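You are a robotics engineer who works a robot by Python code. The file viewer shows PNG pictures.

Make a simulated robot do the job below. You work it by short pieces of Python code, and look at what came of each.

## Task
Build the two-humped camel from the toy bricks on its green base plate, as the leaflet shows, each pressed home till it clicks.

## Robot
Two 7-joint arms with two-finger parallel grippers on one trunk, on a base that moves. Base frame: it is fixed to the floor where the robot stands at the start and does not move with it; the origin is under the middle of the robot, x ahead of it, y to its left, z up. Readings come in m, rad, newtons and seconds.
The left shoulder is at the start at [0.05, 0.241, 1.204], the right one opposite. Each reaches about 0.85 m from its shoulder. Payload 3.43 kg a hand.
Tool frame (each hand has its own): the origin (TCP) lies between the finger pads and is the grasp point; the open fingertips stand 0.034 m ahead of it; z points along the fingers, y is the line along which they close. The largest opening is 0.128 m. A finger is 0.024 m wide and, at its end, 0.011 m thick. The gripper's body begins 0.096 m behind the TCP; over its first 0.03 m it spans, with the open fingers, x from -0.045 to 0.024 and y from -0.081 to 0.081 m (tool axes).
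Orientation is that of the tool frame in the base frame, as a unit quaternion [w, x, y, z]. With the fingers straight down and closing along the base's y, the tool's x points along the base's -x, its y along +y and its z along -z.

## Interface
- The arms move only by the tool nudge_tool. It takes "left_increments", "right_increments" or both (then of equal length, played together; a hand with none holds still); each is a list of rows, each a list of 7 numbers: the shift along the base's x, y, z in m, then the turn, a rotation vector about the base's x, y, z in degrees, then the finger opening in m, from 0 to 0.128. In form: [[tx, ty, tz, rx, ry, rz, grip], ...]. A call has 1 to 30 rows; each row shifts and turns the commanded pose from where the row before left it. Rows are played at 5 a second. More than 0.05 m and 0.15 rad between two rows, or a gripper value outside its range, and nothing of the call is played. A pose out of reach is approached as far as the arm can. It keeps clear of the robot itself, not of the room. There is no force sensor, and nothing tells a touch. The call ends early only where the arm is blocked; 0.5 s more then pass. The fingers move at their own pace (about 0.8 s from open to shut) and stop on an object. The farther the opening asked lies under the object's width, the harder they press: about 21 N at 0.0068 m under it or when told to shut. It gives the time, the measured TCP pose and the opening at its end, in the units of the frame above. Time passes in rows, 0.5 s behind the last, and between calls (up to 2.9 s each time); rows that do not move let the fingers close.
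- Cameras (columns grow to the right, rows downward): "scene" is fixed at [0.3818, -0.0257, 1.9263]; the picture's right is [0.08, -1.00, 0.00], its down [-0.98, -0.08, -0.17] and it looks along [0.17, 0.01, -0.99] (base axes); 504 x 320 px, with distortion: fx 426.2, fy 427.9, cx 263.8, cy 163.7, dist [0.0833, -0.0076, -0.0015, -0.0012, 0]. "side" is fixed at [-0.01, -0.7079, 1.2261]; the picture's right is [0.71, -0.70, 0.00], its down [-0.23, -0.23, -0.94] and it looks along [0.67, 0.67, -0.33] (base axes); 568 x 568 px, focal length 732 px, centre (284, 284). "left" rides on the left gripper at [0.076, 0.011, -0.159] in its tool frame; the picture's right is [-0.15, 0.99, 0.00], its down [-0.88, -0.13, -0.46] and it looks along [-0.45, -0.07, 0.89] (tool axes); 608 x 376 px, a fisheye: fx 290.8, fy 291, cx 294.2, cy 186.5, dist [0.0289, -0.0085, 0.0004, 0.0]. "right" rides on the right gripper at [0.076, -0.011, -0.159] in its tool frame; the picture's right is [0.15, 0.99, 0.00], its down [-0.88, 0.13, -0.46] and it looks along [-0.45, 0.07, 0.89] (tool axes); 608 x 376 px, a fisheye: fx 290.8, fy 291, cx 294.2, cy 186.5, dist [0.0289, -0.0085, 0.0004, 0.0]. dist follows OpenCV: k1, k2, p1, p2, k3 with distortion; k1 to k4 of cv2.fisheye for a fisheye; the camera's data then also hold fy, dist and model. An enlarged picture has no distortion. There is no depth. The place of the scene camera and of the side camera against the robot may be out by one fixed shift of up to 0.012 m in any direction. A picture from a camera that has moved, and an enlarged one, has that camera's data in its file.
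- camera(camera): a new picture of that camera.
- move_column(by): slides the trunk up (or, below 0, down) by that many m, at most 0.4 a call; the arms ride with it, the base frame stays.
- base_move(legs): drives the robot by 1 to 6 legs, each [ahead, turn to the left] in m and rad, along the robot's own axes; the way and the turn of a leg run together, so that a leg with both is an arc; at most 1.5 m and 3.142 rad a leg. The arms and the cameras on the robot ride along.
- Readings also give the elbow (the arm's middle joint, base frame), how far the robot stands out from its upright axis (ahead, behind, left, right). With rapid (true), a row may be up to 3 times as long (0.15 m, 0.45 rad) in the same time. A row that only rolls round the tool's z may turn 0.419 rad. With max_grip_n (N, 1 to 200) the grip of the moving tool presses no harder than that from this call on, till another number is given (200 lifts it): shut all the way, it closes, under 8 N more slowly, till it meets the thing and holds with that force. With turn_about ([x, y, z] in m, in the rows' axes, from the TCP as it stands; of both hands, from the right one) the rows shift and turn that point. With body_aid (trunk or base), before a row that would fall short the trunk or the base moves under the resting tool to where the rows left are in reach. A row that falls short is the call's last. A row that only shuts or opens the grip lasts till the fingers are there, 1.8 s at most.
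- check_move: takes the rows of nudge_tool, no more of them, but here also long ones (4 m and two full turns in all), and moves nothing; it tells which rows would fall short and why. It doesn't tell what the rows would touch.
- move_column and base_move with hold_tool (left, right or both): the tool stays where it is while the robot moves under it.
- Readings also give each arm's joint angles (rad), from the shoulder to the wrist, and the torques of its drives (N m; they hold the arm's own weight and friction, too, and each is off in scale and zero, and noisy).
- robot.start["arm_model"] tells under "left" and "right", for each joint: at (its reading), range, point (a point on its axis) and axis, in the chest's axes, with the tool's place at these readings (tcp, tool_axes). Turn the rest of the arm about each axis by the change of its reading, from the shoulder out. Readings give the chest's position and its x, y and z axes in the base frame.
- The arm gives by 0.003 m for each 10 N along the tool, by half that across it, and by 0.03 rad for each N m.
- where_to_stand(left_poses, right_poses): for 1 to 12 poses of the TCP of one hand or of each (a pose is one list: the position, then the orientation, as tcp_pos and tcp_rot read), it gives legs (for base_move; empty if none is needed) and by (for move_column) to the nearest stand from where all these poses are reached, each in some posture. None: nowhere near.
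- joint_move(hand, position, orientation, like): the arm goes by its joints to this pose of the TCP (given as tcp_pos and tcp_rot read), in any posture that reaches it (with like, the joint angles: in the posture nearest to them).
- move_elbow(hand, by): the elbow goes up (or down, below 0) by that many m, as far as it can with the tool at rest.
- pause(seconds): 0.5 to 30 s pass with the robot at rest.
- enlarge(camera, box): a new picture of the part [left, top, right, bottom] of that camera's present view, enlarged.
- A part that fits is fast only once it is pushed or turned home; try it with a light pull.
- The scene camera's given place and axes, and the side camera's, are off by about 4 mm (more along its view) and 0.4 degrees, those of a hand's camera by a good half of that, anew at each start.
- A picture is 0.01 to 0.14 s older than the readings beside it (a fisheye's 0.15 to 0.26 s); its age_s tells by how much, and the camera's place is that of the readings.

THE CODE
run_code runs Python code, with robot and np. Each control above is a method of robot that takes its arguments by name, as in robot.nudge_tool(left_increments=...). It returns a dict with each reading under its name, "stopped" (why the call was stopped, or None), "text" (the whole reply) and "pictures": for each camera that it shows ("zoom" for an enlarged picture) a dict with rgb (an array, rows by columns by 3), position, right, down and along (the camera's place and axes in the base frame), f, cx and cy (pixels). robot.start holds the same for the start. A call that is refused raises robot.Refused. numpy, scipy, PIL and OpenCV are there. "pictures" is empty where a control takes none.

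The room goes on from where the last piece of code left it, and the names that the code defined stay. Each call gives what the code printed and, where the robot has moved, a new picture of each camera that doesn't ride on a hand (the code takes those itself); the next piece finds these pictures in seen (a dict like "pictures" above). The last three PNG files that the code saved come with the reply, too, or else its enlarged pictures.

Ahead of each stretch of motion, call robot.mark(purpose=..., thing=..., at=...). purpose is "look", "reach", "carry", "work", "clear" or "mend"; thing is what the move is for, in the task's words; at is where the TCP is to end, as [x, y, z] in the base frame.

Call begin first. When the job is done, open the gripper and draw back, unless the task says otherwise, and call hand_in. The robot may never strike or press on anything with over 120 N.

Request:
begin()

```text
The code runs in /workdir/runs/start0.
time_s: 0.0
left_tcp_pos: [0.4658, 0.3928, 1.1282]
left_tcp_rot: [0.0, 0.0, 1.0, 0.0]
left_width: 0.1281
left_joint angles: [1.653, -0.358, 1.164, 1.511, 1.515, 2.009, 1.96]
left_joint torques: [15.1, 0.19, -6.3, -0.01, -0.01, -0.06, 0.03]
left_elbow: [0.3467, 0.1486, 1.2349]
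right_tcp_pos: [0.3659, -0.0644, 1.1228]
right_tcp_rot: [0.0, 0.0, 1.0, 0.0]
right_width: 0.1279
right_joint angles: [1.74, 0.407, -1.246, 1.869, -1.295, 1.89, -1.607]
right_joint torques: [11.9, 0.54, 6.25, -1.79, -0.12, -0.04, 0.04]
right_elbow: [0.3374, -0.3442, 1.2583]
trunk travel left (down, up): [-0.375, 0.026]
robot x, y, heading: [-0.0045, 0.001, -0.001]
stands out: [0.511, 0.28, 0.474, 0.409]
chest position: [0.0003, 0.0009, 1.2042]
chest axes: [[1.0, 0.0, 0.0], [0.0, 1.0, 0.0], [0.0, 0.0, 1.0]]
at 0 s; pictures: scene, side
```

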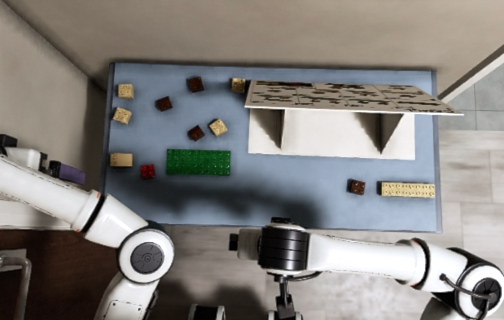

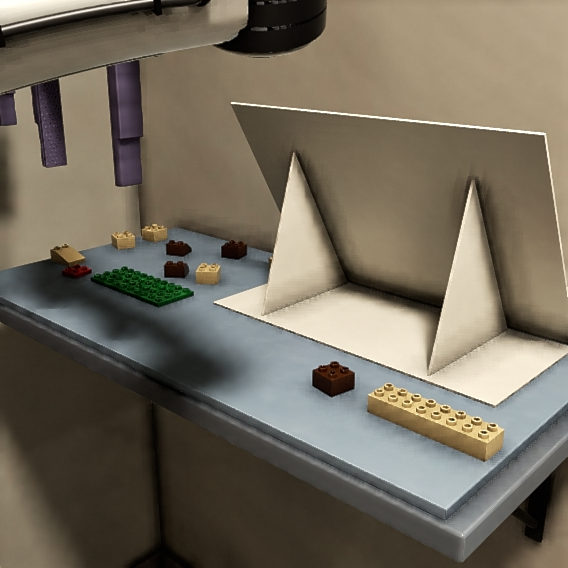

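```python
import json
print(robot.start.keys())
for k,v in robot.start.items():
    if k not in ('pictures','text'): print(k, v)
for c,p in robot.start['pictures'].items():
    print(c, {k:(v if k!='rgb' else v.shape) for k,v in p.items()})
r=robot.enlarge(camera='scene', box=[235,60,475,130])
r=robot.enlarge(camera='scene', box=[100,60,260,190])
r=robot.enlarge(camera='scene', box=[330,150,450,220])
```

```text
dict_keys(['stopped', 'text', 'time_s', 'left_tcp_pos', 'left_tcp_rot', 'left_width', 'left_joint angles', 'left_joint torques', 'left_elbow', 'right_tcp_pos', 'right_tcp_rot', 'right_width', 'right_joint angles', 'right_joint torques', 'right_elbow', 'trunk travel left (down, up)', 'robot x, y, heading', 'stands out', 'chest position', 'chest axes', 'pictures', 'arm_model'])
stopped None
time_s 0.0
left_tcp_pos [0.4658, 0.3928, 1.1282]
left_tcp_rot [0.0, 0.0, 1.0, 0.0]
left_width 0.1281
left_joint angles [1.653, -0.358, 1.164, 1.511, 1.515, 2.009, 1.96]
left_joint torques [15.1, 0.19, -6.3, -0.01, -0.01, -0.06, 0.03]
left_elbow [0.3467, 0.1486, 1.2349]
right_tcp_pos [0.3659, -0.0644, 1.1228]
right_tcp_rot [0.0, 0.0, 1.0, 0.0]
right_width 0.1279
right_joint angles [1.74, 0.407, -1.246, 1.869, -1.295, 1.89, -1.607]
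right_joint torques [11.9, 0.54, 6.25, -1.79, -0.12, -0.04, 0.04]
right_elbow [0.3374, -0.3442, 1.2583]
trunk travel left (down, up) [-0.375, 0.026]
robot x, y, heading [-0.0045, 0.001, -0.001]
stands out [0.511, 0.28, 0.474, 0.409]
chest position [0.0003, 0.0009, 1.2042]
chest axes [[1.0, 0.0, 0.0], [0.0, 1.0, 0.0], [0.0, 0.0, 1.0]]
arm_model {'left': {'at': [1.65195, -0.35832, 1.16361, 1.51215, 1.51407, 2.0094, 1.95931], 'range': [[-1.15192, 2.96706], [-0.40143, 2.56563], [-2.56563, 2.56563], [0.03491, 2.51327], [-2.86234, 2.86234], [-2.00713, 2.00713], [-3.00197, 3.00197]], 'point': [[0.05, 0.1767, 0.0], [0.05, 0.2411, 0.0], [0.1368, 0.2085, 0.0071], [0.3451, 0.1496, 0.032], [0.3964, 0.222, 0.0738], [0.4663, 0.393, 0.1604], [0.4663, 0.393, 0.1054]], 'axis': [[0.0, -1.0, 0.0], [-0.0812, 0.0, 0.9967], [-0.9334, 0.3507, -0.076], [-0.213, -0.3709, 0.9039], [-0.343, -0.8379, -0.4246], [-0.9254, 0.3789, 0.0001], [0.0, -0.0001, 1.0]], 'slides': [False, False, False, False, False, False, False], 'tcp': [0.4663, 0.393, -0.0756], 'tool_axes': [[-1.0, 0.0, 0.0], [0.0, 1.0, 0.0001], [0.0, 0.0001, -1.0]]}, 'right': {'at': [1.74044, 0.40684, -1.24686, 1.86872, -1.29416, 1.89054, -1.60832], 'range': [[-1.15192, 2.96706], [-0.40143, 2.56563], [-2.56563, 2.56563], [0.03491, 2.51327], [-2.86234, 2.86234], [-2.00713, 2.00713], [-3.00197, 3.00197]], 'point': [[0.05, -0.1768, 0.0], [0.05, -0.2412, 0.0], [0.1342, -0.2779, 0.0144], [0.3369, -0.3464, 0.0556], [0.3596, -0.2578, 0.091], [0.367, -0.0643, 0.1553], [0.367, -0.0643, 0.1003]], 'axis': [[0.0, -1.0, 0.0], [0.1688, 0.0, -0.9856], [0.9052, -0.3957, 0.1551], [-0.2842, -0.2923, 0.9131], [0.0363, 0.9484, 0.3149], [-0.9993, 0.0382, 0.0003], [-0.0003, 0.0007, -1.0]], 'slides': [False, False, False, False, False, False, False], 'tcp': [0.3669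, -0.0642, -0.0807], 'tool_axes': [[-1.0, 0.0007, 0.0003], [0.0007, 1.0, 0.0007], [-0.0003, 0.0007, -1.0]]}}
scene {'position': array([ 0.3818, -0.0257,  1.9263]), 'right': array([ 0.0791, -0.9969,  0.    ]), 'down': array([-0.983 , -0.078 , -0.1663]), 'along': array([ 0.1658,  0.0132, -0.9861]), 'f': 426.2, 'cx': 263.8, 'cy': 163.7, 'fy': 427.9, 'dist': array([ 0.0833, -0.0076, -0.0015, -0.0012,  0.    ]), 'model': 'radial', 'age_s': 0.059, 'rgb': (320, 504, 3)}
right {'position': array([ 0.2908, -0.075 ,  1.2825]), 'right': array([-0.1458,  0.9893,  0.0016]), 'down': array([0.8807, 0.1291, 0.4559]), 'along': array([ 0.4507,  0.0679, -0.8901]), 'f': 290.8, 'cx': 294.2, 'cy': 186.5, 'fy': 291.0, 'dist': array([ 0.0289, -0.0085,  0.0004,  0.    ]), 'model': 'fisheye', 'age_s': 0.23, 'rgb': (376, 608, 3)}
left {'position': array([0.39  , 0.4033, 1.2868]), 'right': array([1.458e-01, 9.893e-01, 6.000e-04]), 'down': array([ 0.8806, -0.1301,  0.4555]), 'along': array([ 0.4507, -0.0659, -0.8902]), 'f': 290.8, 'cx': 294.2, 'cy': 186.5, 'fy': 291.0, 'dist': array([ 0.0289, -0.0085,  0.0004,  0.    ]), 'model': 'fisheye', 'age_s': 0.201, 'rgb': (376, 608, 3)}
side {'position': array([-0.01  , -0.7079,  1.2261]), 'right': array([ 0.7099, -0.7043,  0.    ]), 'down': array([-0.232 , -0.2338, -0.9442]), 'along': array([ 0.665 ,  0.6703, -0.3294]), 'f': 732.3, 'cx': 284.0, 'cy': 284.0, 'age_s': 0.075, 'rgb': (568, 568, 3)}
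at 0 s; pictures: 002_zoom.png, 003_zoom.png, 004_zoom.png
```

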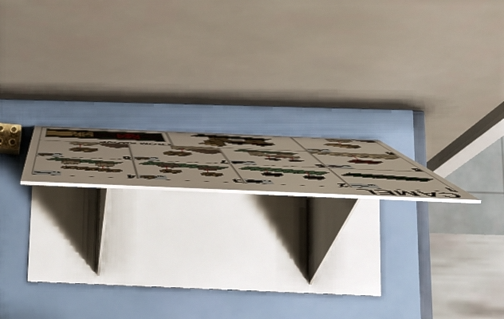

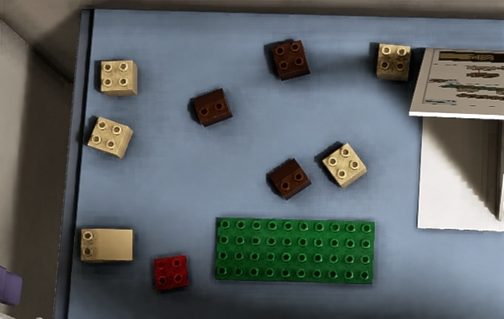

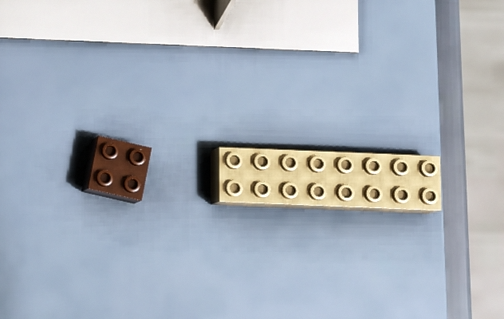

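```python
import cv2
from PIL import Image
def save(name, a): Image.fromarray(np.ascontiguousarray(a).astype(np.uint8)).save(name)
Z=[]
for b in ([240,70,324,123],[310,70,394,123],[385,70,469,123]):
    r=robot.enlarge(camera='scene', box=b)
    p=r['pictures']['zoom']; Z.append(p)
    print({k:(v if k!='rgb' else v.shape) for k,v in p.items()})
```

```text
{'position': array([ 0.3818, -0.0257,  1.9263]), 'right': array([ 0.0791, -0.9969,  0.    ]), 'down': array([-0.983 , -0.078 , -0.1663]), 'along': array([ 0.1658,  0.0132, -0.9861]), 'f': 2562.0, 'cx': 142.9, 'cy': 560.0, 'age_s': 0.059, 'rgb': (319, 504, 3)}
{'position': array([ 0.3818, -0.0257,  1.9263]), 'right': array([ 0.0791, -0.9969,  0.    ]), 'down': array([-0.983 , -0.078 , -0.1663]), 'along': array([ 0.1658,  0.0132, -0.9861]), 'f': 2579.6, 'cx': -278.3, 'cy': 561.8, 'age_s': 0.059, 'rgb': (319, 504, 3)}
{'position': array([ 0.3818, -0.0257,  1.9263]), 'right': array([ 0.0791, -0.9969,  0.    ]), 'down': array([-0.983 , -0.078 , -0.1663]), 'along': array([ 0.1658,  0.0132, -0.9861]), 'f': 2582.9, 'cx': -722.8, 'cy': 559.3, 'age_s': 0.059, 'rgb': (319, 504, 3)}
at 0 s; pictures: 005_zoom.png, 006_zoom.png, 007_zoom.png
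```

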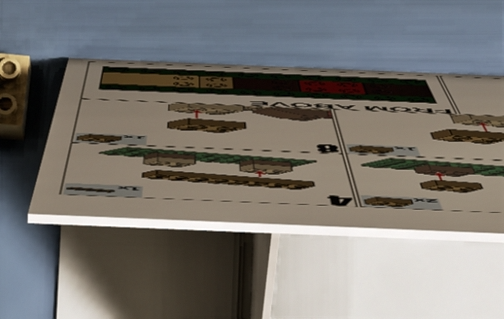

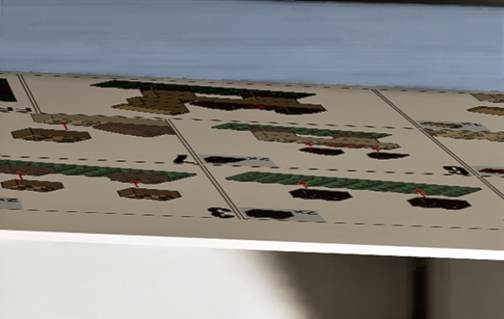

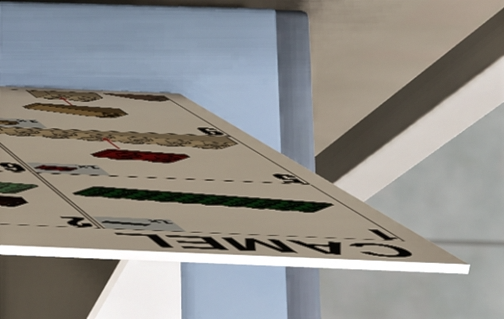

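```python
def ray(p,u,v):
    pt=np.array([[[u,v]]],float)
    K=np.array([[p['f'],0,p['cx']],[0,p.get('fy',p['f']),p['cy']],[0,0,1]])
    if p.get('model')=='fisheye': n=cv2.fisheye.undistortPoints(pt,K,np.array(p['dist'],float))[0,0]
    elif 'dist' in p: n=cv2.undistortPoints(pt,K,np.array(p['dist'],float))[0,0]
    else: n=np.array([(u-p['cx'])/p['f'],(v-p['cy'])/p['f']])
    d=n[0]*np.array(p['right'])+n[1]*np.array(p['down'])+np.array(p['along'])
    return np.array(p['position']),d/np.linalg.norm(d)
def proj(p,X):
    X=np.atleast_2d(np.array(X,float))-np.array(p['position'])
    R=np.array([p['right'],p['down'],p['along']]); c=X@R.T
    x=c[:,0]/c[:,2]; y=c[:,1]/c[:,2]
    if p.get('model')=='fisheye':
        r=np.hypot(c[:,0],c[:,1])+1e-12; th=np.arctan2(r,c[:,2]); k=p['dist']
        td=th*(1+k[0]*th**2+k[1]*th**4+k[2]*th**6+k[3]*th**8); x=c[:,0]/r*td; y=c[:,1]/r*td
    elif 'dist' in p:
        k1,k2,p1,p2,k3=p['dist']; r2=x*x+y*y; g=1+k1*r2+k2*r2**2+k3*r2**3
        x,y=x*g+2*p1*x*y+p2*(r2+2*x*x), y*g+p1*(r2+2*y*y)+2*p2*x*y
    return np.stack([x*p['f']+p['cx'],y*p.get('fy',p['f'])+p['cy']],1)
def tri(*obs):
    A=np.zeros((3,3));b=np.zeros(3);rs=[]
    for p,u,v in obs:
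        o,d=ray(p,u,v);M=np.eye(3)-np.outer(d,d);A+=M;b+=M@o;rs.append((o,M))
    X=np.linalg.solve(A,b)
    return X,[round(float(np.linalg.norm(M@(X-o))),4) for o,M in rs]
def onz(p,u,v,z):
    o,d=ray(p,u,v);return o+d*(z-o[2])/d[2]
np.set_printoptions(precision=4,suppress=True,linewidth=160)
S=robot.start['pictures']; sc=S['scene']; sd=S['side']
TL,e=tri((Z[0],28,218),(sd,231,102));print(TL,e)
TR,e=tri((Z[2],470,268),(sd,545,133));print(TR,e)
print('base card', tri((sc,248.5,153),(sd,214,302)), tri((sc,415,159),(sd,496,405)))
print('mat corner', tri((sc,438,231),(sd,446,513)))
# homography
def nrm(p,u,v): return [(u-p['cx'])/p['f'],(v-p['cy'])/p['f']]
src=np.float32([nrm(Z[2],470,264),nrm(Z[0],28,214),nrm(Z[0],68,58),nrm(Z[2],180,94)])
W,H=1600,1100
Hm=cv2.getPerspectiveTransform(np.float32([[0,0],[W,0],[W,H],[0,H]]),src)
out=np.zeros((H,W,3),np.uint8)
for p in Z:
    K=np.array([[p['f'],0,p['cx']],[0,p['f'],p['cy']],[0,0,1]])
    im=cv2.warpPerspective(p['rgb'],K@Hm,(W,H),flags=cv2.INTER_CUBIC|cv2.WARP_INVERSE_MAP)
    m=cv2.warpPerspective(np.ones(p['rgb'].shape[:2],np.uint8),K@Hm,(W,H),flags=cv2.INTER_NEAREST|cv2.WARP_INVERSE_MAP)
    m=cv2.erode(m,np.ones((9,9),np.uint8))>0
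    out[m]=im[m]
save('leaf.png',np.clip(out*1.5,0,255))
save('l0.png',S['left']['rgb']);save('r0.png',S['right']['rgb'])
```

```text
[0.6234 0.0295 1.1363] [0.0013, 0.0013]
[ 0.6409 -0.389   1.1332] [0.004, 0.004]
base card (array([0.584 , 0.0285, 0.8715]), [0.0009, 0.0009]) (array([ 0.6032, -0.3901,  0.8666]), [0.0025, 0.0025])
mat corner (array([ 0.4294, -0.4487,  0.8596]), [0.0004, 0.0004])
at 0 s; pictures: leaf.png, l0.png, r0.png
```

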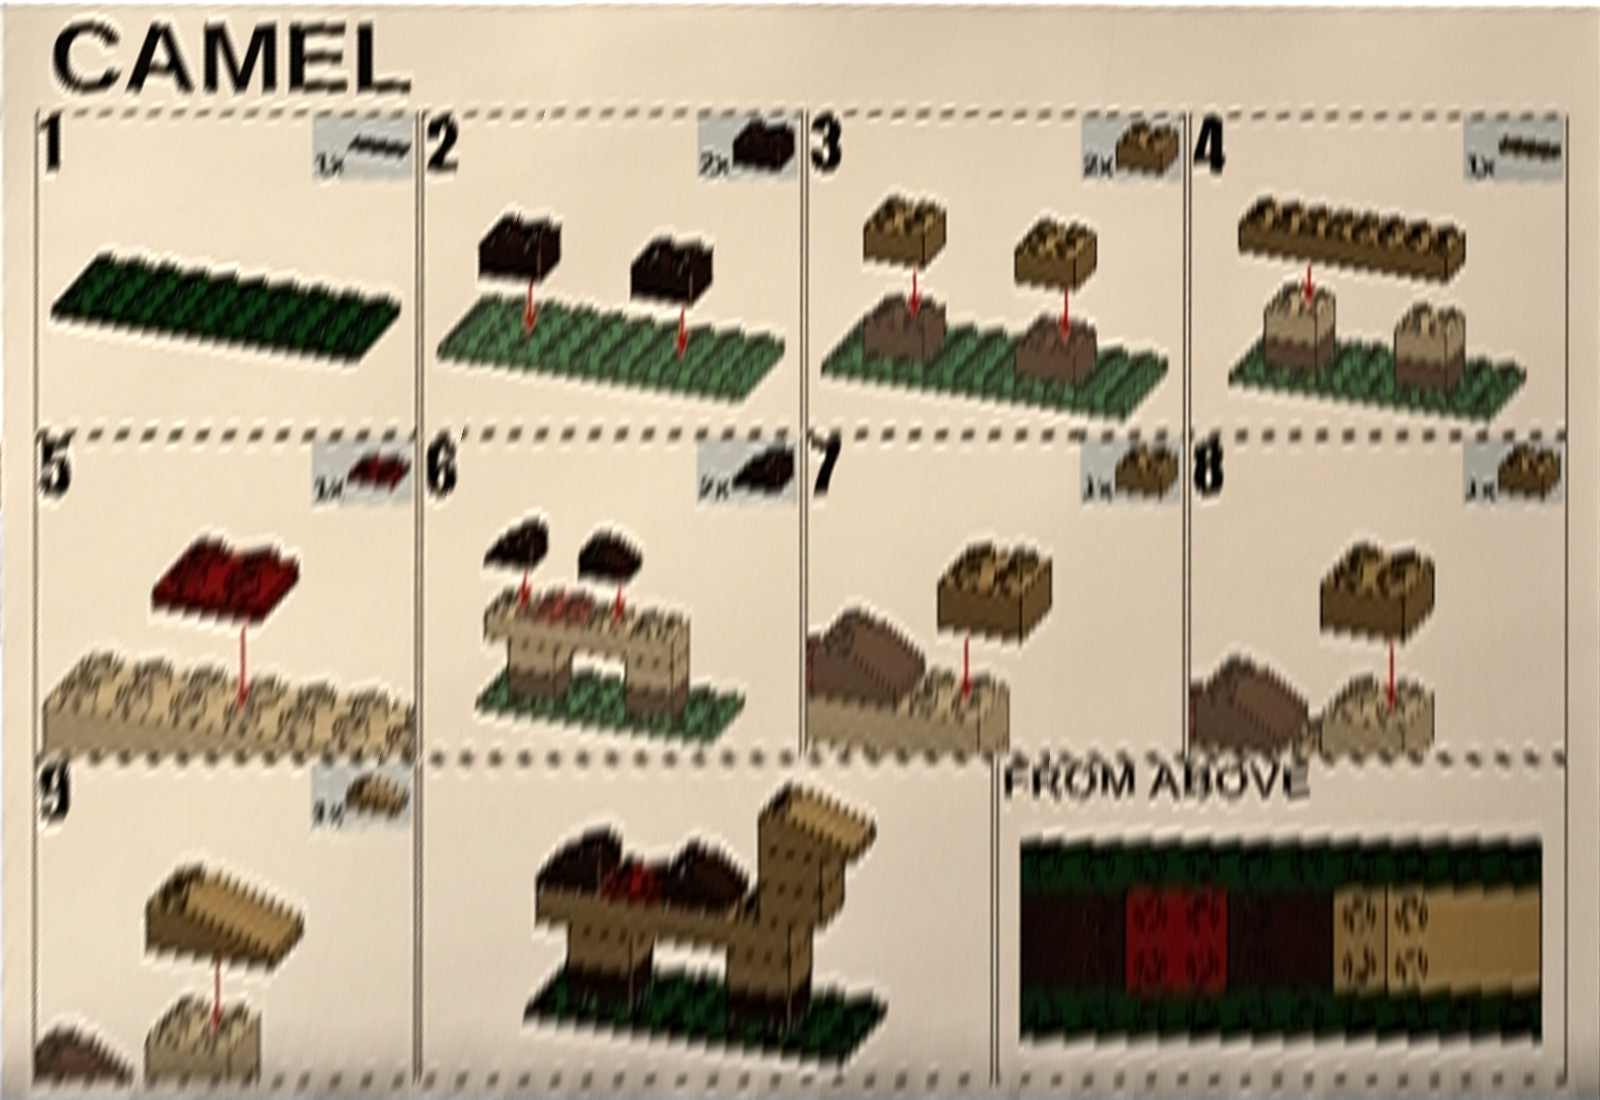

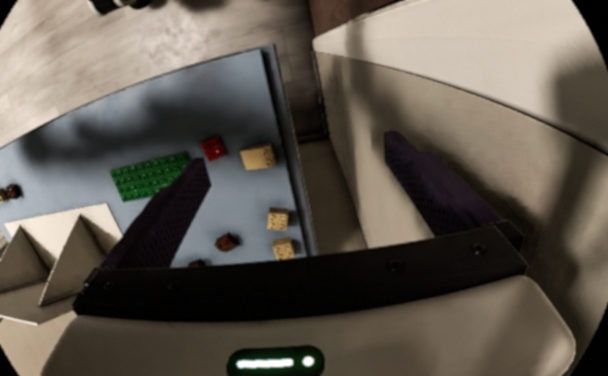

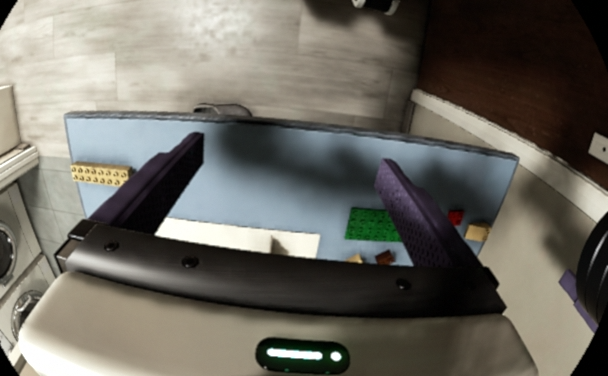

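```python
import time
W,H=2400,1650
Hm=cv2.getPerspectiveTransform(np.float32([[0,0],[W,0],[W,H],[0,H]]),src)
acc=np.zeros((H,W,3));wt=np.zeros((H,W))
rng=np.random.default_rng(0)
t0=time.time()
for x0 in (238,270,300,335,370,390):
  for k in range(5):
    dx,dy=rng.uniform(0,3),rng.uniform(0,8)
    b=[x0+dx,66+dy,x0+dx+84,66+dy+53]
    try: p=robot.enlarge(camera='scene', box=b)['pictures']['zoom']
    except Exception as e:
        print(e); b=[int(v) for v in b]; p=robot.enlarge(camera='scene', box=b)['pictures']['zoom']
    K=np.array([[p['f'],0,p['cx']],[0,p['f'],p['cy']],[0,0,1]])
    im=cv2.warpPerspective(p['rgb'],K@Hm,(W,H),flags=cv2.INTER_CUBIC|cv2.WARP_INVERSE_MAP)
    m=cv2.warpPerspective(np.ones(p['rgb'].shape[:2],np.uint8),K@Hm,(W,H),flags=cv2.INTER_NEAREST|cv2.WARP_INVERSE_MAP)
    m=cv2.erode(m,np.ones((15,15),np.uint8))>0
    acc[m]+=im[m];wt[m]+=1
print(time.time()-t0)
LF=acc/np.maximum(wt,1)[...,None]
LFg=255*np.clip(LF/170,0,1)**0.6
save('leaf_a.png',LFg[150:680,600:2400])
save('leaf_b.png',LFg[640:1160,:])
save('leaf_c.png',LFg[1120:1650,600:2400])
```

```text
31.73667001724243
at 0 s; pictures: leaf_a.png, leaf_c.png
```

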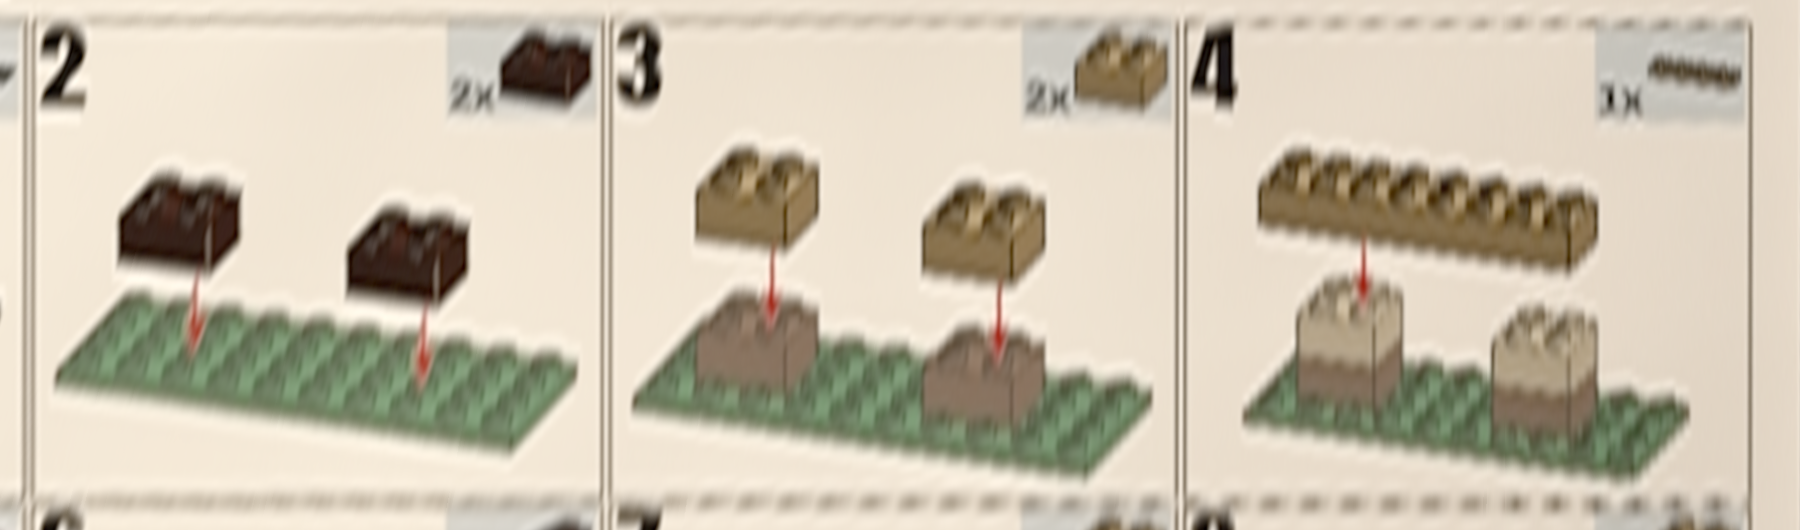

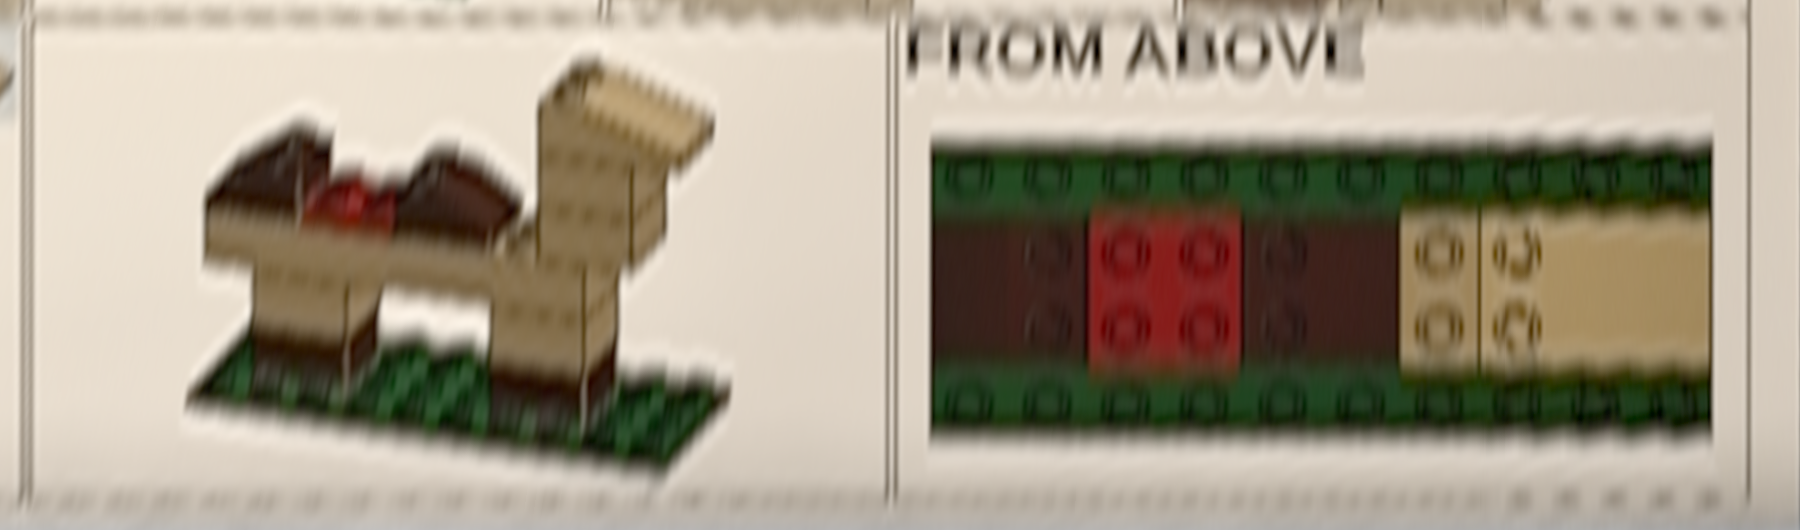

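```python
save('leaf_b.png',LFg[640:1160,600:2400])
save('leaf_d.png',LFg[640:1650,0:650])
```

```text
at 0 s; pictures: leaf_b.png, leaf_d.png
```

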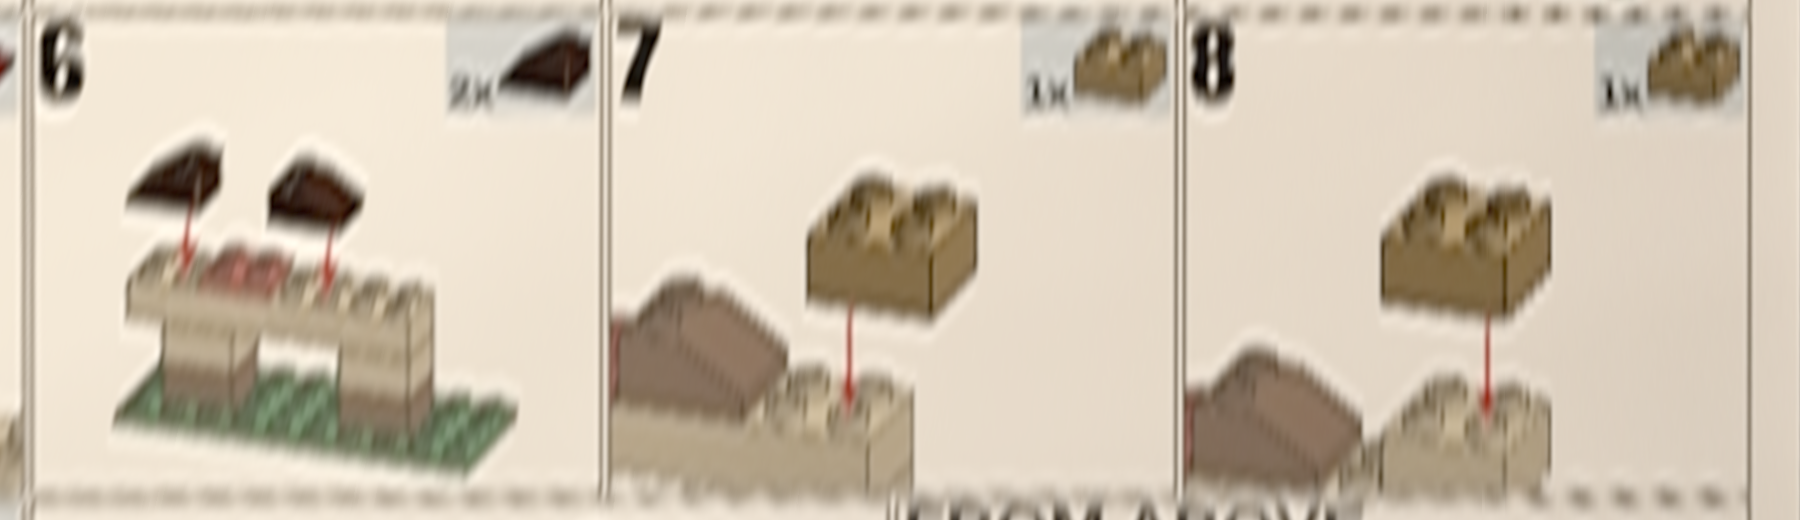

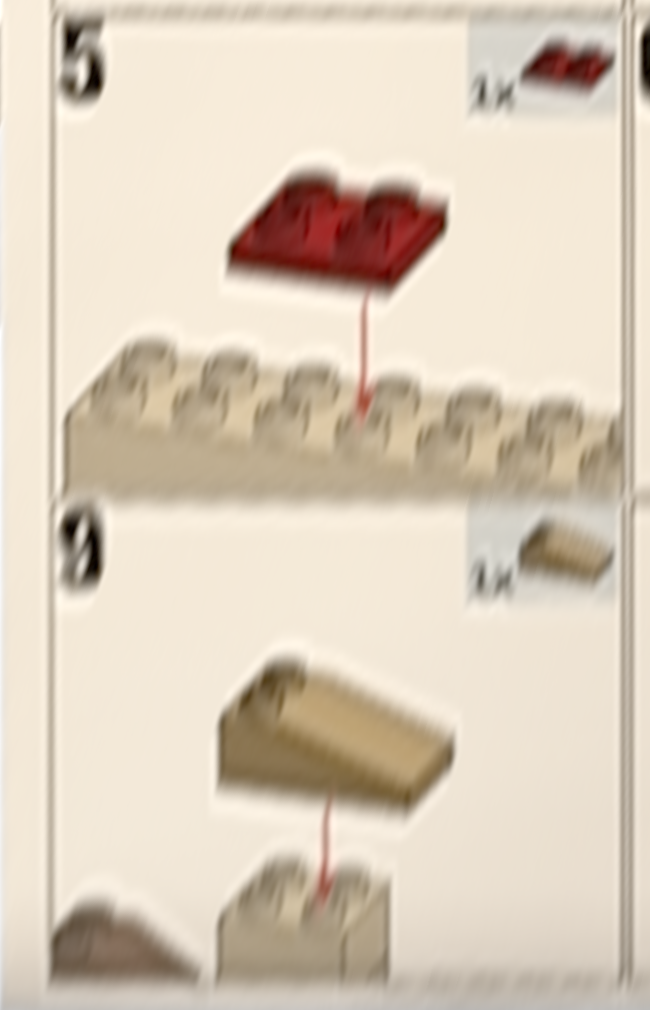

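```python
def zoom(cam,box): return robot.enlarge(camera=cam, box=[float(b) for b in box])['pictures']['zoom']
def br(a,g=0.65,top=255): return (255*np.clip(a/top,0,1)**g).astype(np.uint8)
zs1=zoom('side',[40,205,150,315]); zs2=zoom('side',[140,205,280,345]); zs3=zoom('side',[300,310,510,520])
save('a.png',br(zs1['rgb']));save('b.png',br(zs2['rgb']));save('c.png',br(zs3['rgb']))
```

```text
at 0 s; pictures: a.png, b.png, c.png
```

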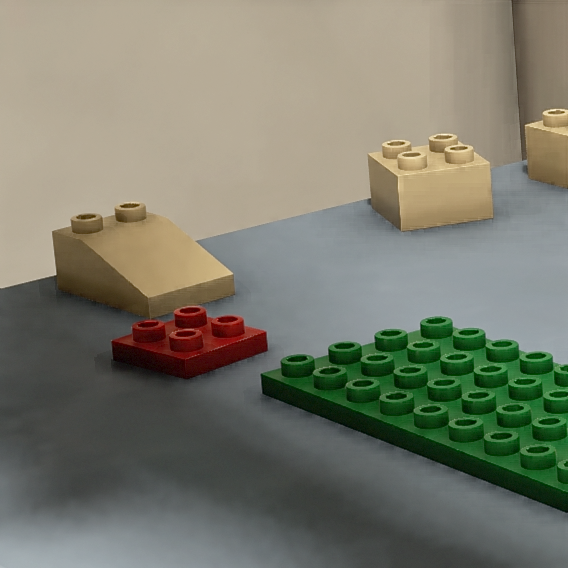

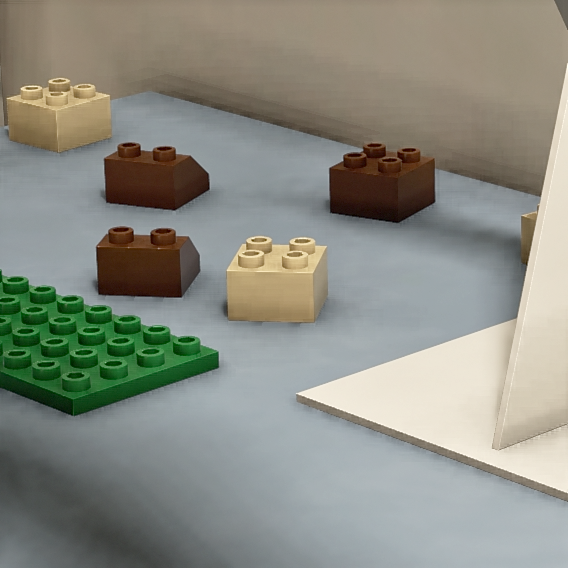

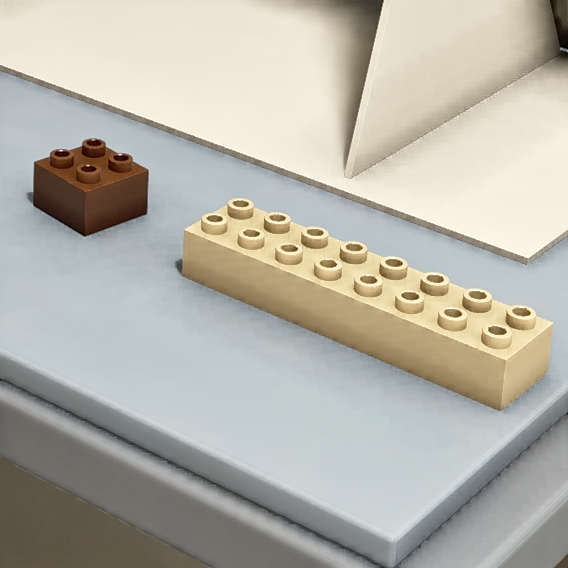

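```python
L0=robot.camera(camera='left')['pictures']['left'];R0=robot.camera(camera='right')['pictures']['right']
up=lambda a,k=2: cv2.resize(a,None,fx=k,fy=k,interpolation=cv2.INTER_CUBIC)
save('a.png',up(br(L0['rgb'])));save('b.png',up(br(R0['rgb'])));save('c.png',up(br(sc['rgb']),3))
```

```text
at 0 s; pictures: a.png, b.png, c.png
```

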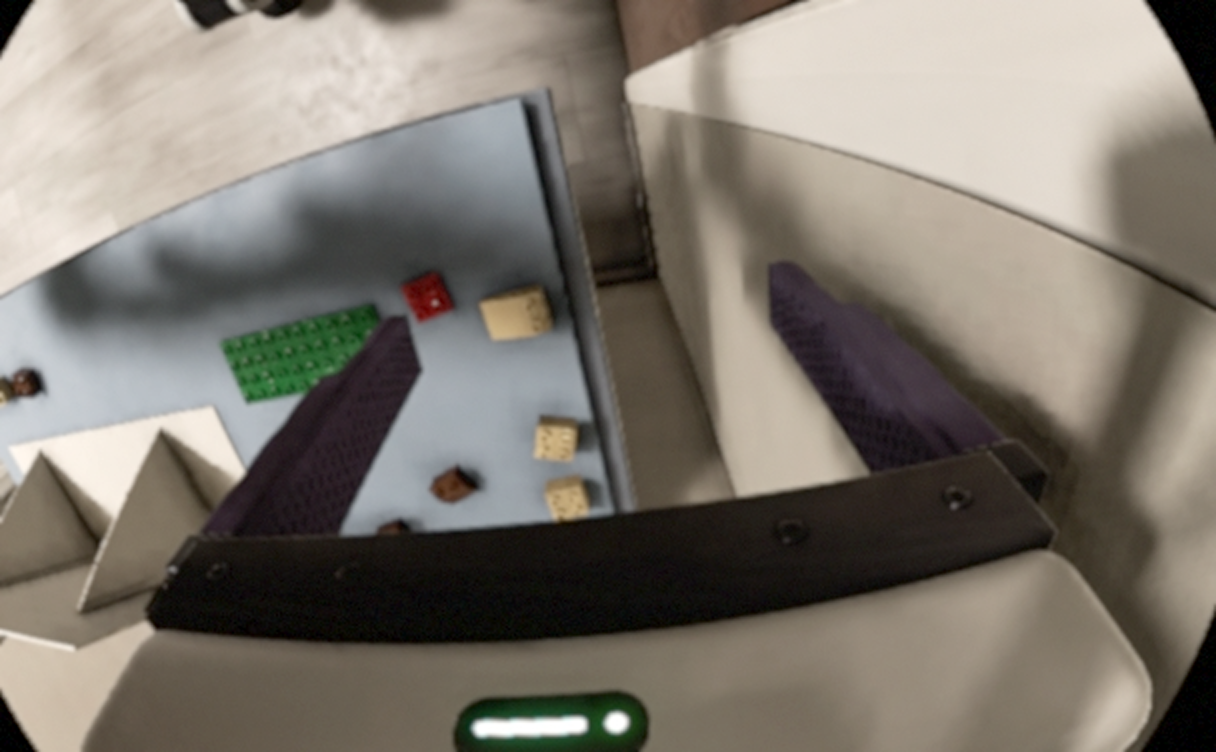

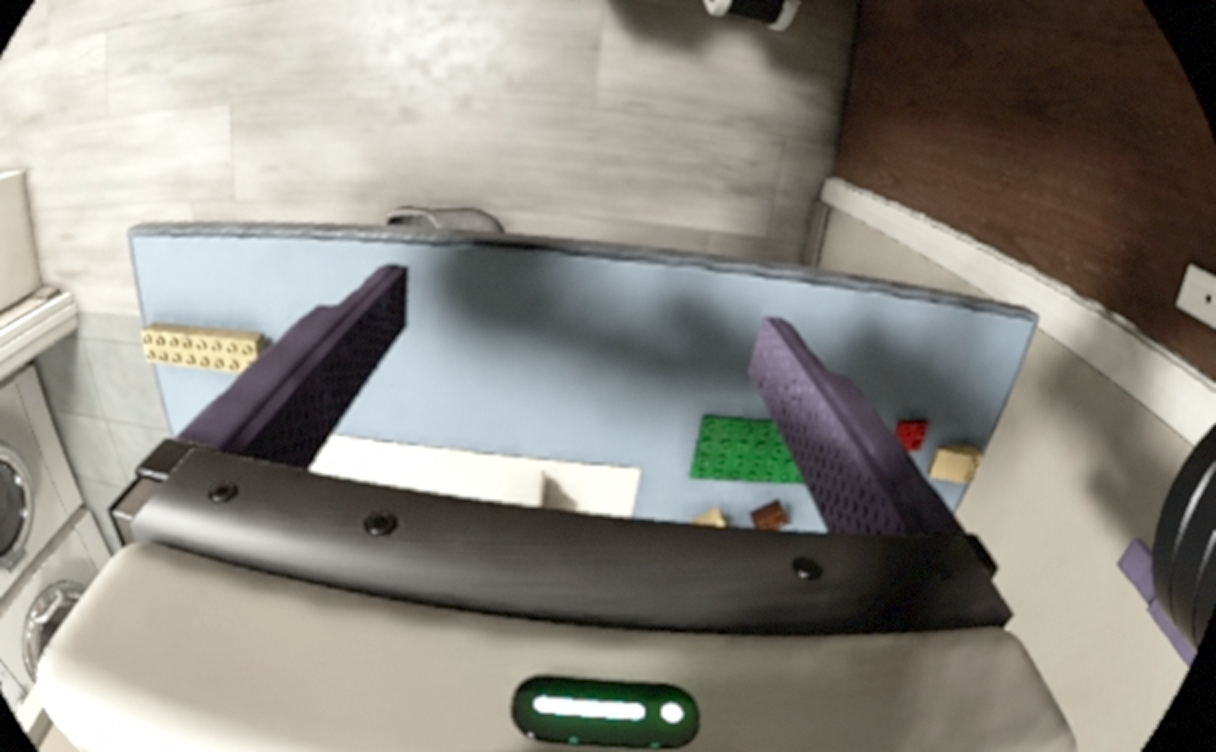

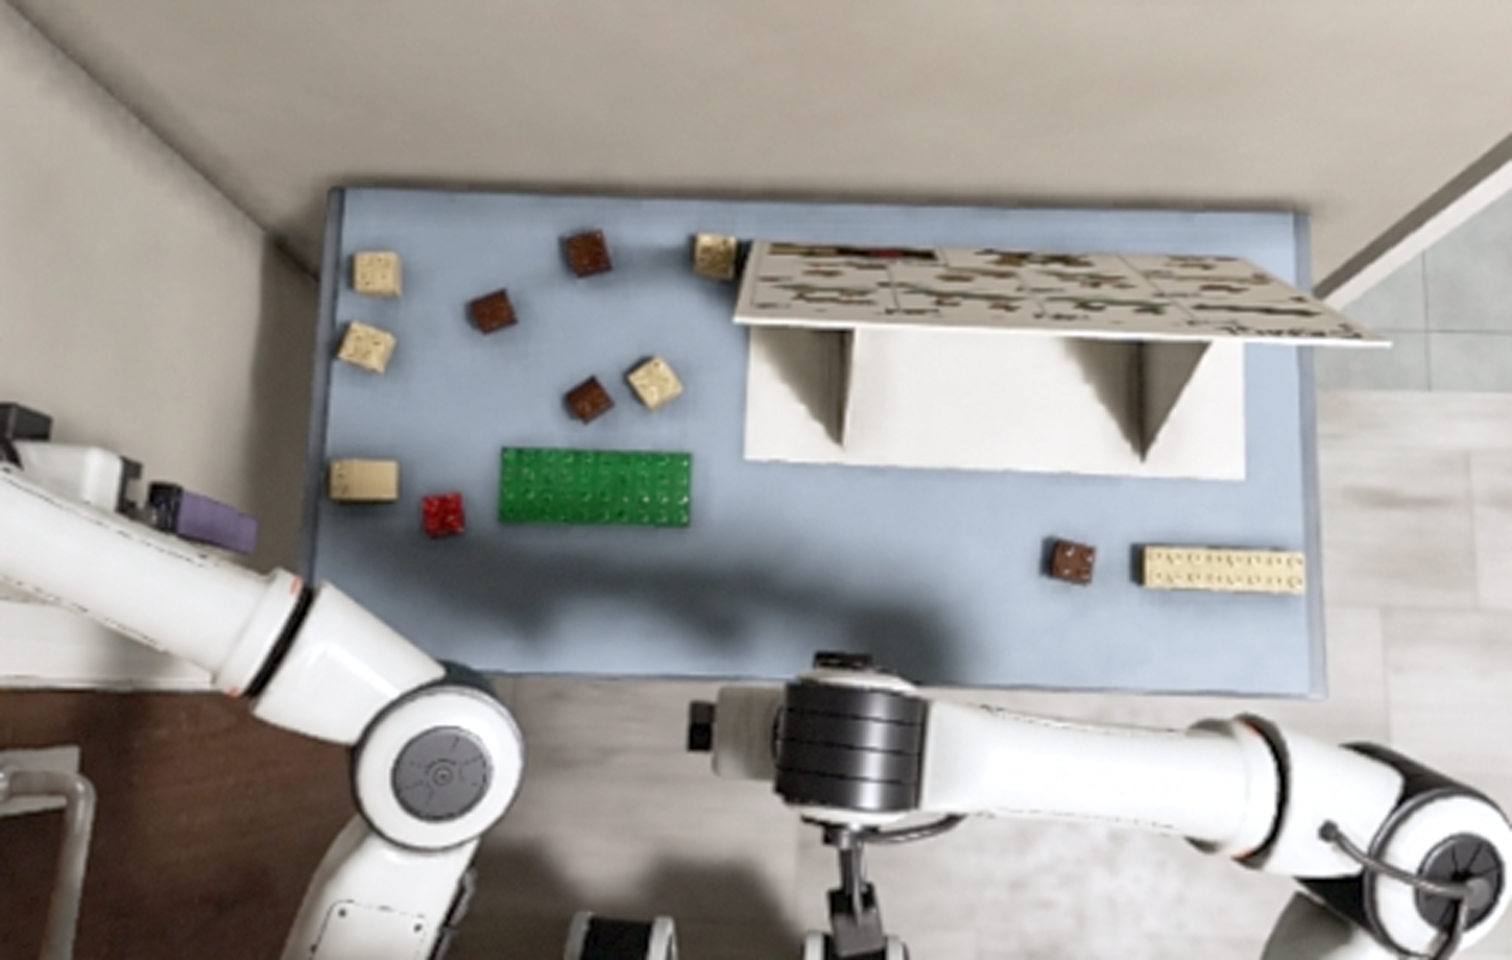

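```python
src_lib = r'''
import numpy as np, cv2
from scipy.spatial.transform import Rotation as Rot
from scipy.optimize import least_squares
from scipy.ndimage import map_coordinates, gaussian_filter
D=dict(P=0.016,H=0.0192,HP=0.0064,SR=0.0048,SI=0.0031,SH=0.004,gap=0.0001,lip=0.0048)
KIND=dict(b22=(2,2,'H',0),b28=(8,2,'H',0),p22=(2,2,'HP',0),base=(10,4,'HP',0),s22=(2,2,'H',1),s23=(3,2,'H',1))
def geom(kind,D):
    # local x = long axis; slopes fall toward +x; origin = centre of the underside
    n,m,hk,sl=KIND[kind];P=D['P'];h=D[hk];a=n*P/2-D['gap'];b=m*P/2-D['gap']
    prof=[(-a,0),(a,0),(a,D['lip']),(-n*P/2+P,h),(-a,h)] if sl else [(-a,0),(a,0),(a,h),(-a,h)]
    studs=[((i-(n-1)/2)*P,(j-(m-1)/2)*P,h) for i in range(1 if sl else n) for j in range(m)]
    return np.array(prof),b,np.array(studs)
def edges(kind,D,stud=True):
    prof,b,studs=geom(kind,D);Pt=[];T=[];tag=[]
    n,m,hk,sl=KIND[kind]
    def seg(p,q,k,t):
        p=np.array(p);q=np.array(q)
        for s in np.linspace(0.12,0.88,k) if k<12 else np.linspace(0.03,0.97,k): Pt.append(p+(q-p)*s);T.append((q-p)/np.linalg.norm(q-p));tag.append(t)
    for i in range(len(prof)):
        p,q=prof[i],prof[(i+1)%len(prof)]
        k=5*n if i==0 or abs(p[0]-q[0])>1e-6 else (5 if hk=='H' and not(sl and i==1) else 2)
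        for y in(-b,b): seg((p[0],y,p[1]),(q[0],y,q[1]),k,0 if i==0 else 1)
        seg((p[0],-b,p[1]),(p[0],b,p[1]),5*m,0 if i<2 else 1)
    if stud:
      for s in studs:
        for t in np.arange(12)*np.pi/6+0.1:
            c,sn=np.cos(t),np.sin(t)
            Pt.append(s+[D['SR']*c,D['SR']*sn,D['SH']]);T.append([-sn,c,0]);tag.append(2)
            Pt.append(s+[D['SI']*c,D['SI']*sn,D['SH']]);T.append([-sn,c,0]);tag.append(3)
            Pt.append(s+[D['SR']*c,D['SR']*sn,0]);T.append([-sn,c,0]);tag.append(4)
    return np.array(Pt),np.array(T,float),np.array(tag)
def planes(kind,D):
    prof,b,studs=geom(kind,D);N=[[0,1,0],[0,-1,0]];d=[b,b]
    for i in range(len(prof)):
        p,q=prof[i],prof[(i+1)%len(prof)];e=q-p;nn=np.array([e[1],-e[0]])/np.linalg.norm(e)
        N.append([nn[0],0,nn[1]]);d.append(nn@p)
    return np.array(N,float),np.array(d)
def hit_convex(N,d,X,C,eps=1.5e-4):
    V=C-X;den=V@N.T;num=(d-eps)-X@N.T
    with np.errstate(all='ignore'): t=num/den
    lo=np.where(den<0,t,-np.inf).max(1);hi=np.where(den>0,t,np.inf).min(1)
    return np.maximum(lo,0)<np.minimum(hi,1)
def hit_studs(studs,D,X,C,eps=1.5e-4):
    V=C-X;out=np.zeros(len(X),bool);r=D['SR']-eps
    for s in studs:
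        o=X-s;a=V[:,0]**2+V[:,1]**2;bb=o[:,0]*V[:,0]+o[:,1]*V[:,1];c=o[:,0]**2+o[:,1]**2-r*r
        di=bb*bb-a*c;sq=np.sqrt(np.maximum(di,0));t0=(-bb-sq)/a;t1=(-bb+sq)/a
        z0=(0-o[:,2])/V[:,2];z1=(D['SH']-eps-o[:,2])/V[:,2]
        out|=(di>0)&(np.maximum(np.maximum(t0,np.minimum(z0,z1)),0)<np.minimum(t1,np.maximum(z0,z1)))
    return out
def Rz(a): c,s=np.cos(a),np.sin(a);return np.array([[c,-s,0],[s,c,0],[0,0,1]])
def q2R(q): return Rot.from_quat([q[1],q[2],q[3],q[0]]).as_matrix()
def R2q(R): q=Rot.from_matrix(R).as_quat();return [float(q[3]),float(q[0]),float(q[1]),float(q[2])]
def rv(v): return Rot.from_rotvec(v).as_matrix()
BOXN=np.array([[1,0,0],[-1,0,0],[0,1,0],[0,-1,0],[0,0,1],[0,0,-1]],float)
def hand_boxes(w,m=0.0015):
    B=[]
    for s in(1,-1):
        for (z0,z1,t) in((-0.012,0.034,0.011),(-0.1,-0.012,0.018)):
            y=sorted([s*(w/2-m*0.5),s*(w/2+t+m)]);B.append([0.012+m,0.012+m,y[1],-y[0],z1+m,-z0])
    B.append([0.026,0.047,0.083,0.083,-0.094,0.13])
    return np.array(B)
def visible(X,C,objs,D,hands=()):
    v=np.ones(len(X),bool)
    for kind,R,t in objs:
        Xl=(X-t)@R;Cl=(C-t)@R;N,d=planes(kind,D)
        v&=~hit_convex(N,d,Xl,Cl);v&=~hit_studs(geom(kind,D)[2],D,Xl,Cl)
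    for R,t,w in hands:
        Xl=(X-t)@R;Cl=(C-t)@R
        for d in hand_boxes(w): v&=~hit_convex(BOXN,d,Xl,Cl,0)
    return v
def adj(p,c):
    # c: shift (camera axes) and turn (camera axes)
    R=np.array([p['right'],p['down'],p['along']]).T;R2=R@rv(c[3:6])
    q=dict(p);q['position']=np.array(p['position'])+R@c[:3];q['right'],q['down'],q['along']=R2.T;return q
def prep(p,s=0.9):
    if 'g' not in p:
        a=(p['rgb'].astype(np.float32)/255+0.01)**0.6
        p['g']=np.stack([gaussian_filter(a[...,i],s) for i in range(3)])
    return p['g']
def search(p,uv,n,r,sig=None):
    g=prep(p);s=np.arange(-r-1,r+1.01,0.5)
    U=uv[:,0,None]+n[:,0,None]*s-0.5*p.get('half',0);V=uv[:,1,None]+n[:,1,None]*s-0.5*p.get('half',0)
    pr=0
    for k in(-1.5,0,1.5):
        pr=pr+np.stack([map_coordinates(g[i],[V+k*n[:,0,None],U-k*n[:,1,None]],order=1,mode='nearest') for i in range(3)])/3
    gr=np.linalg.norm(pr[:,:,2:]-pr[:,:,:-2],axis=0);ss=s[1:-1]
    pk=np.zeros_like(gr);pk[:,1:-1]=gr[:,1:-1]*((gr[:,1:-1]>=gr[:,2:])&(gr[:,1:-1]>=gr[:,:-2]))
    sc=pk*np.exp(-0.5*(ss/(sig or r*0.6))**2);i=np.clip(sc.argmax(1),1,len(ss)-2);k=np.arange(len(i))
    a,b,c=gr[k,i-1],gr[k,i],gr[k,i+1];den=a-2*b+c
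    off=ss[i]+0.5*np.where(den<-1e-9,0.5*(a-c)/np.where(den<-1e-9,den,-1),0)
    return off,pk[k,i]
'''
open('lib.py','w').write(src_lib);exec(src_lib)
ZT=0.863
def sc3(u,v,h): return onz(sc,(u+0.5)/3-0.5,(v+0.5)/3-0.5,ZT+h)
init=dict(T1=('b22',377,272,0),T2=('b22',366,347,-18),T3=('b22',654,383,35),T4=('b22',715,255,0),B1=('b22',587,252,16),B2=('b22',1073,563,-3),
 S1=('s22',493,311,22),S2=('s22',588,399,38),HD=('s23',363,480,-87),RD=('p22',443,514,8),PL=('base',596,486,-87),BD=('b28',1224,570,-87.5))
OB={}
for k,(kind,u,v,a) in init.items():
    X=sc3(u,v,D[KIND[kind][2]]*0.8);OB[k]=dict(kind=kind,x=X[0],y=X[1],z=ZT,a=np.radians(a));print(k,X)
def pose(o): return o['kind'],Rz(o['a']),np.array([o['x'],o['y'],o['z']])
def overlay(p,objs,hands=(),k=2,g=0.65,col=(0,255,255)):
    im=up(br(p['rgb'],g),k).copy()
    for kind,R,t in objs:
        Pt,T,tag=edges(kind,D);X=Pt@R.T+t
        dep=(X-p['position'])@np.array(p['along'])
        v=visible(X,np.array(p['position']),objs,D,hands)&(dep>0.01)
        for u,w in (proj(p,X[v])+0.5-0.5*p.get('half',0))*k-0.5:
            if abs(u)<1e4 and abs(w)<1e4: cv2.circle(im,(int(round(u*8)),int(round(w*8))),8,col,-1,cv2.LINE_AA,3)
    return im
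PICS=[]
def addpic(cam,box):
    p=zoom(cam,box);p['cam']=cam;p['half']=1;PICS.append(p);return p
for p,c in((zs1,'side'),(zs2,'side'),(zs3,'side')): p['cam']=c;p['half']=1;PICS.append(p)
for b in([102,72,192,129],[102,132,192,189],[160,122,250,179],[165,68,255,125],[342,160,442,223]): addpic('scene',b)
objs=[pose(o) for o in OB.values()]
save('a.png',np.hstack([overlay(p,objs,k=1) for p in PICS[:3]]))
save('b.png',np.vstack([np.hstack([overlay(p,objs,k=1)[:315] for p in PICS[3:6]]),np.hstack([overlay(p,objs,k=1)[:315] for p in PICS[5:8]])]))
```

```text
T1 [0.7174 0.3531 0.8784]
T2 [0.652  0.354  0.8784]
T3 [0.6412 0.1117 0.8784]
T4 [0.7567 0.0704 0.8784]
B1 [0.7503 0.1793 0.8784]
B2 [ 0.5176 -0.2459  0.8784]
S1 [0.692  0.2527 0.8784]
S2 [0.623  0.1654 0.8784]
HD [0.5399 0.3418 0.8784]
RD [0.5183 0.2765 0.8681]
PL [0.5518 0.1529 0.8681]
BD [ 0.5217 -0.3679  0.8784]
at 0 s; pictures: a.png, b.png
```

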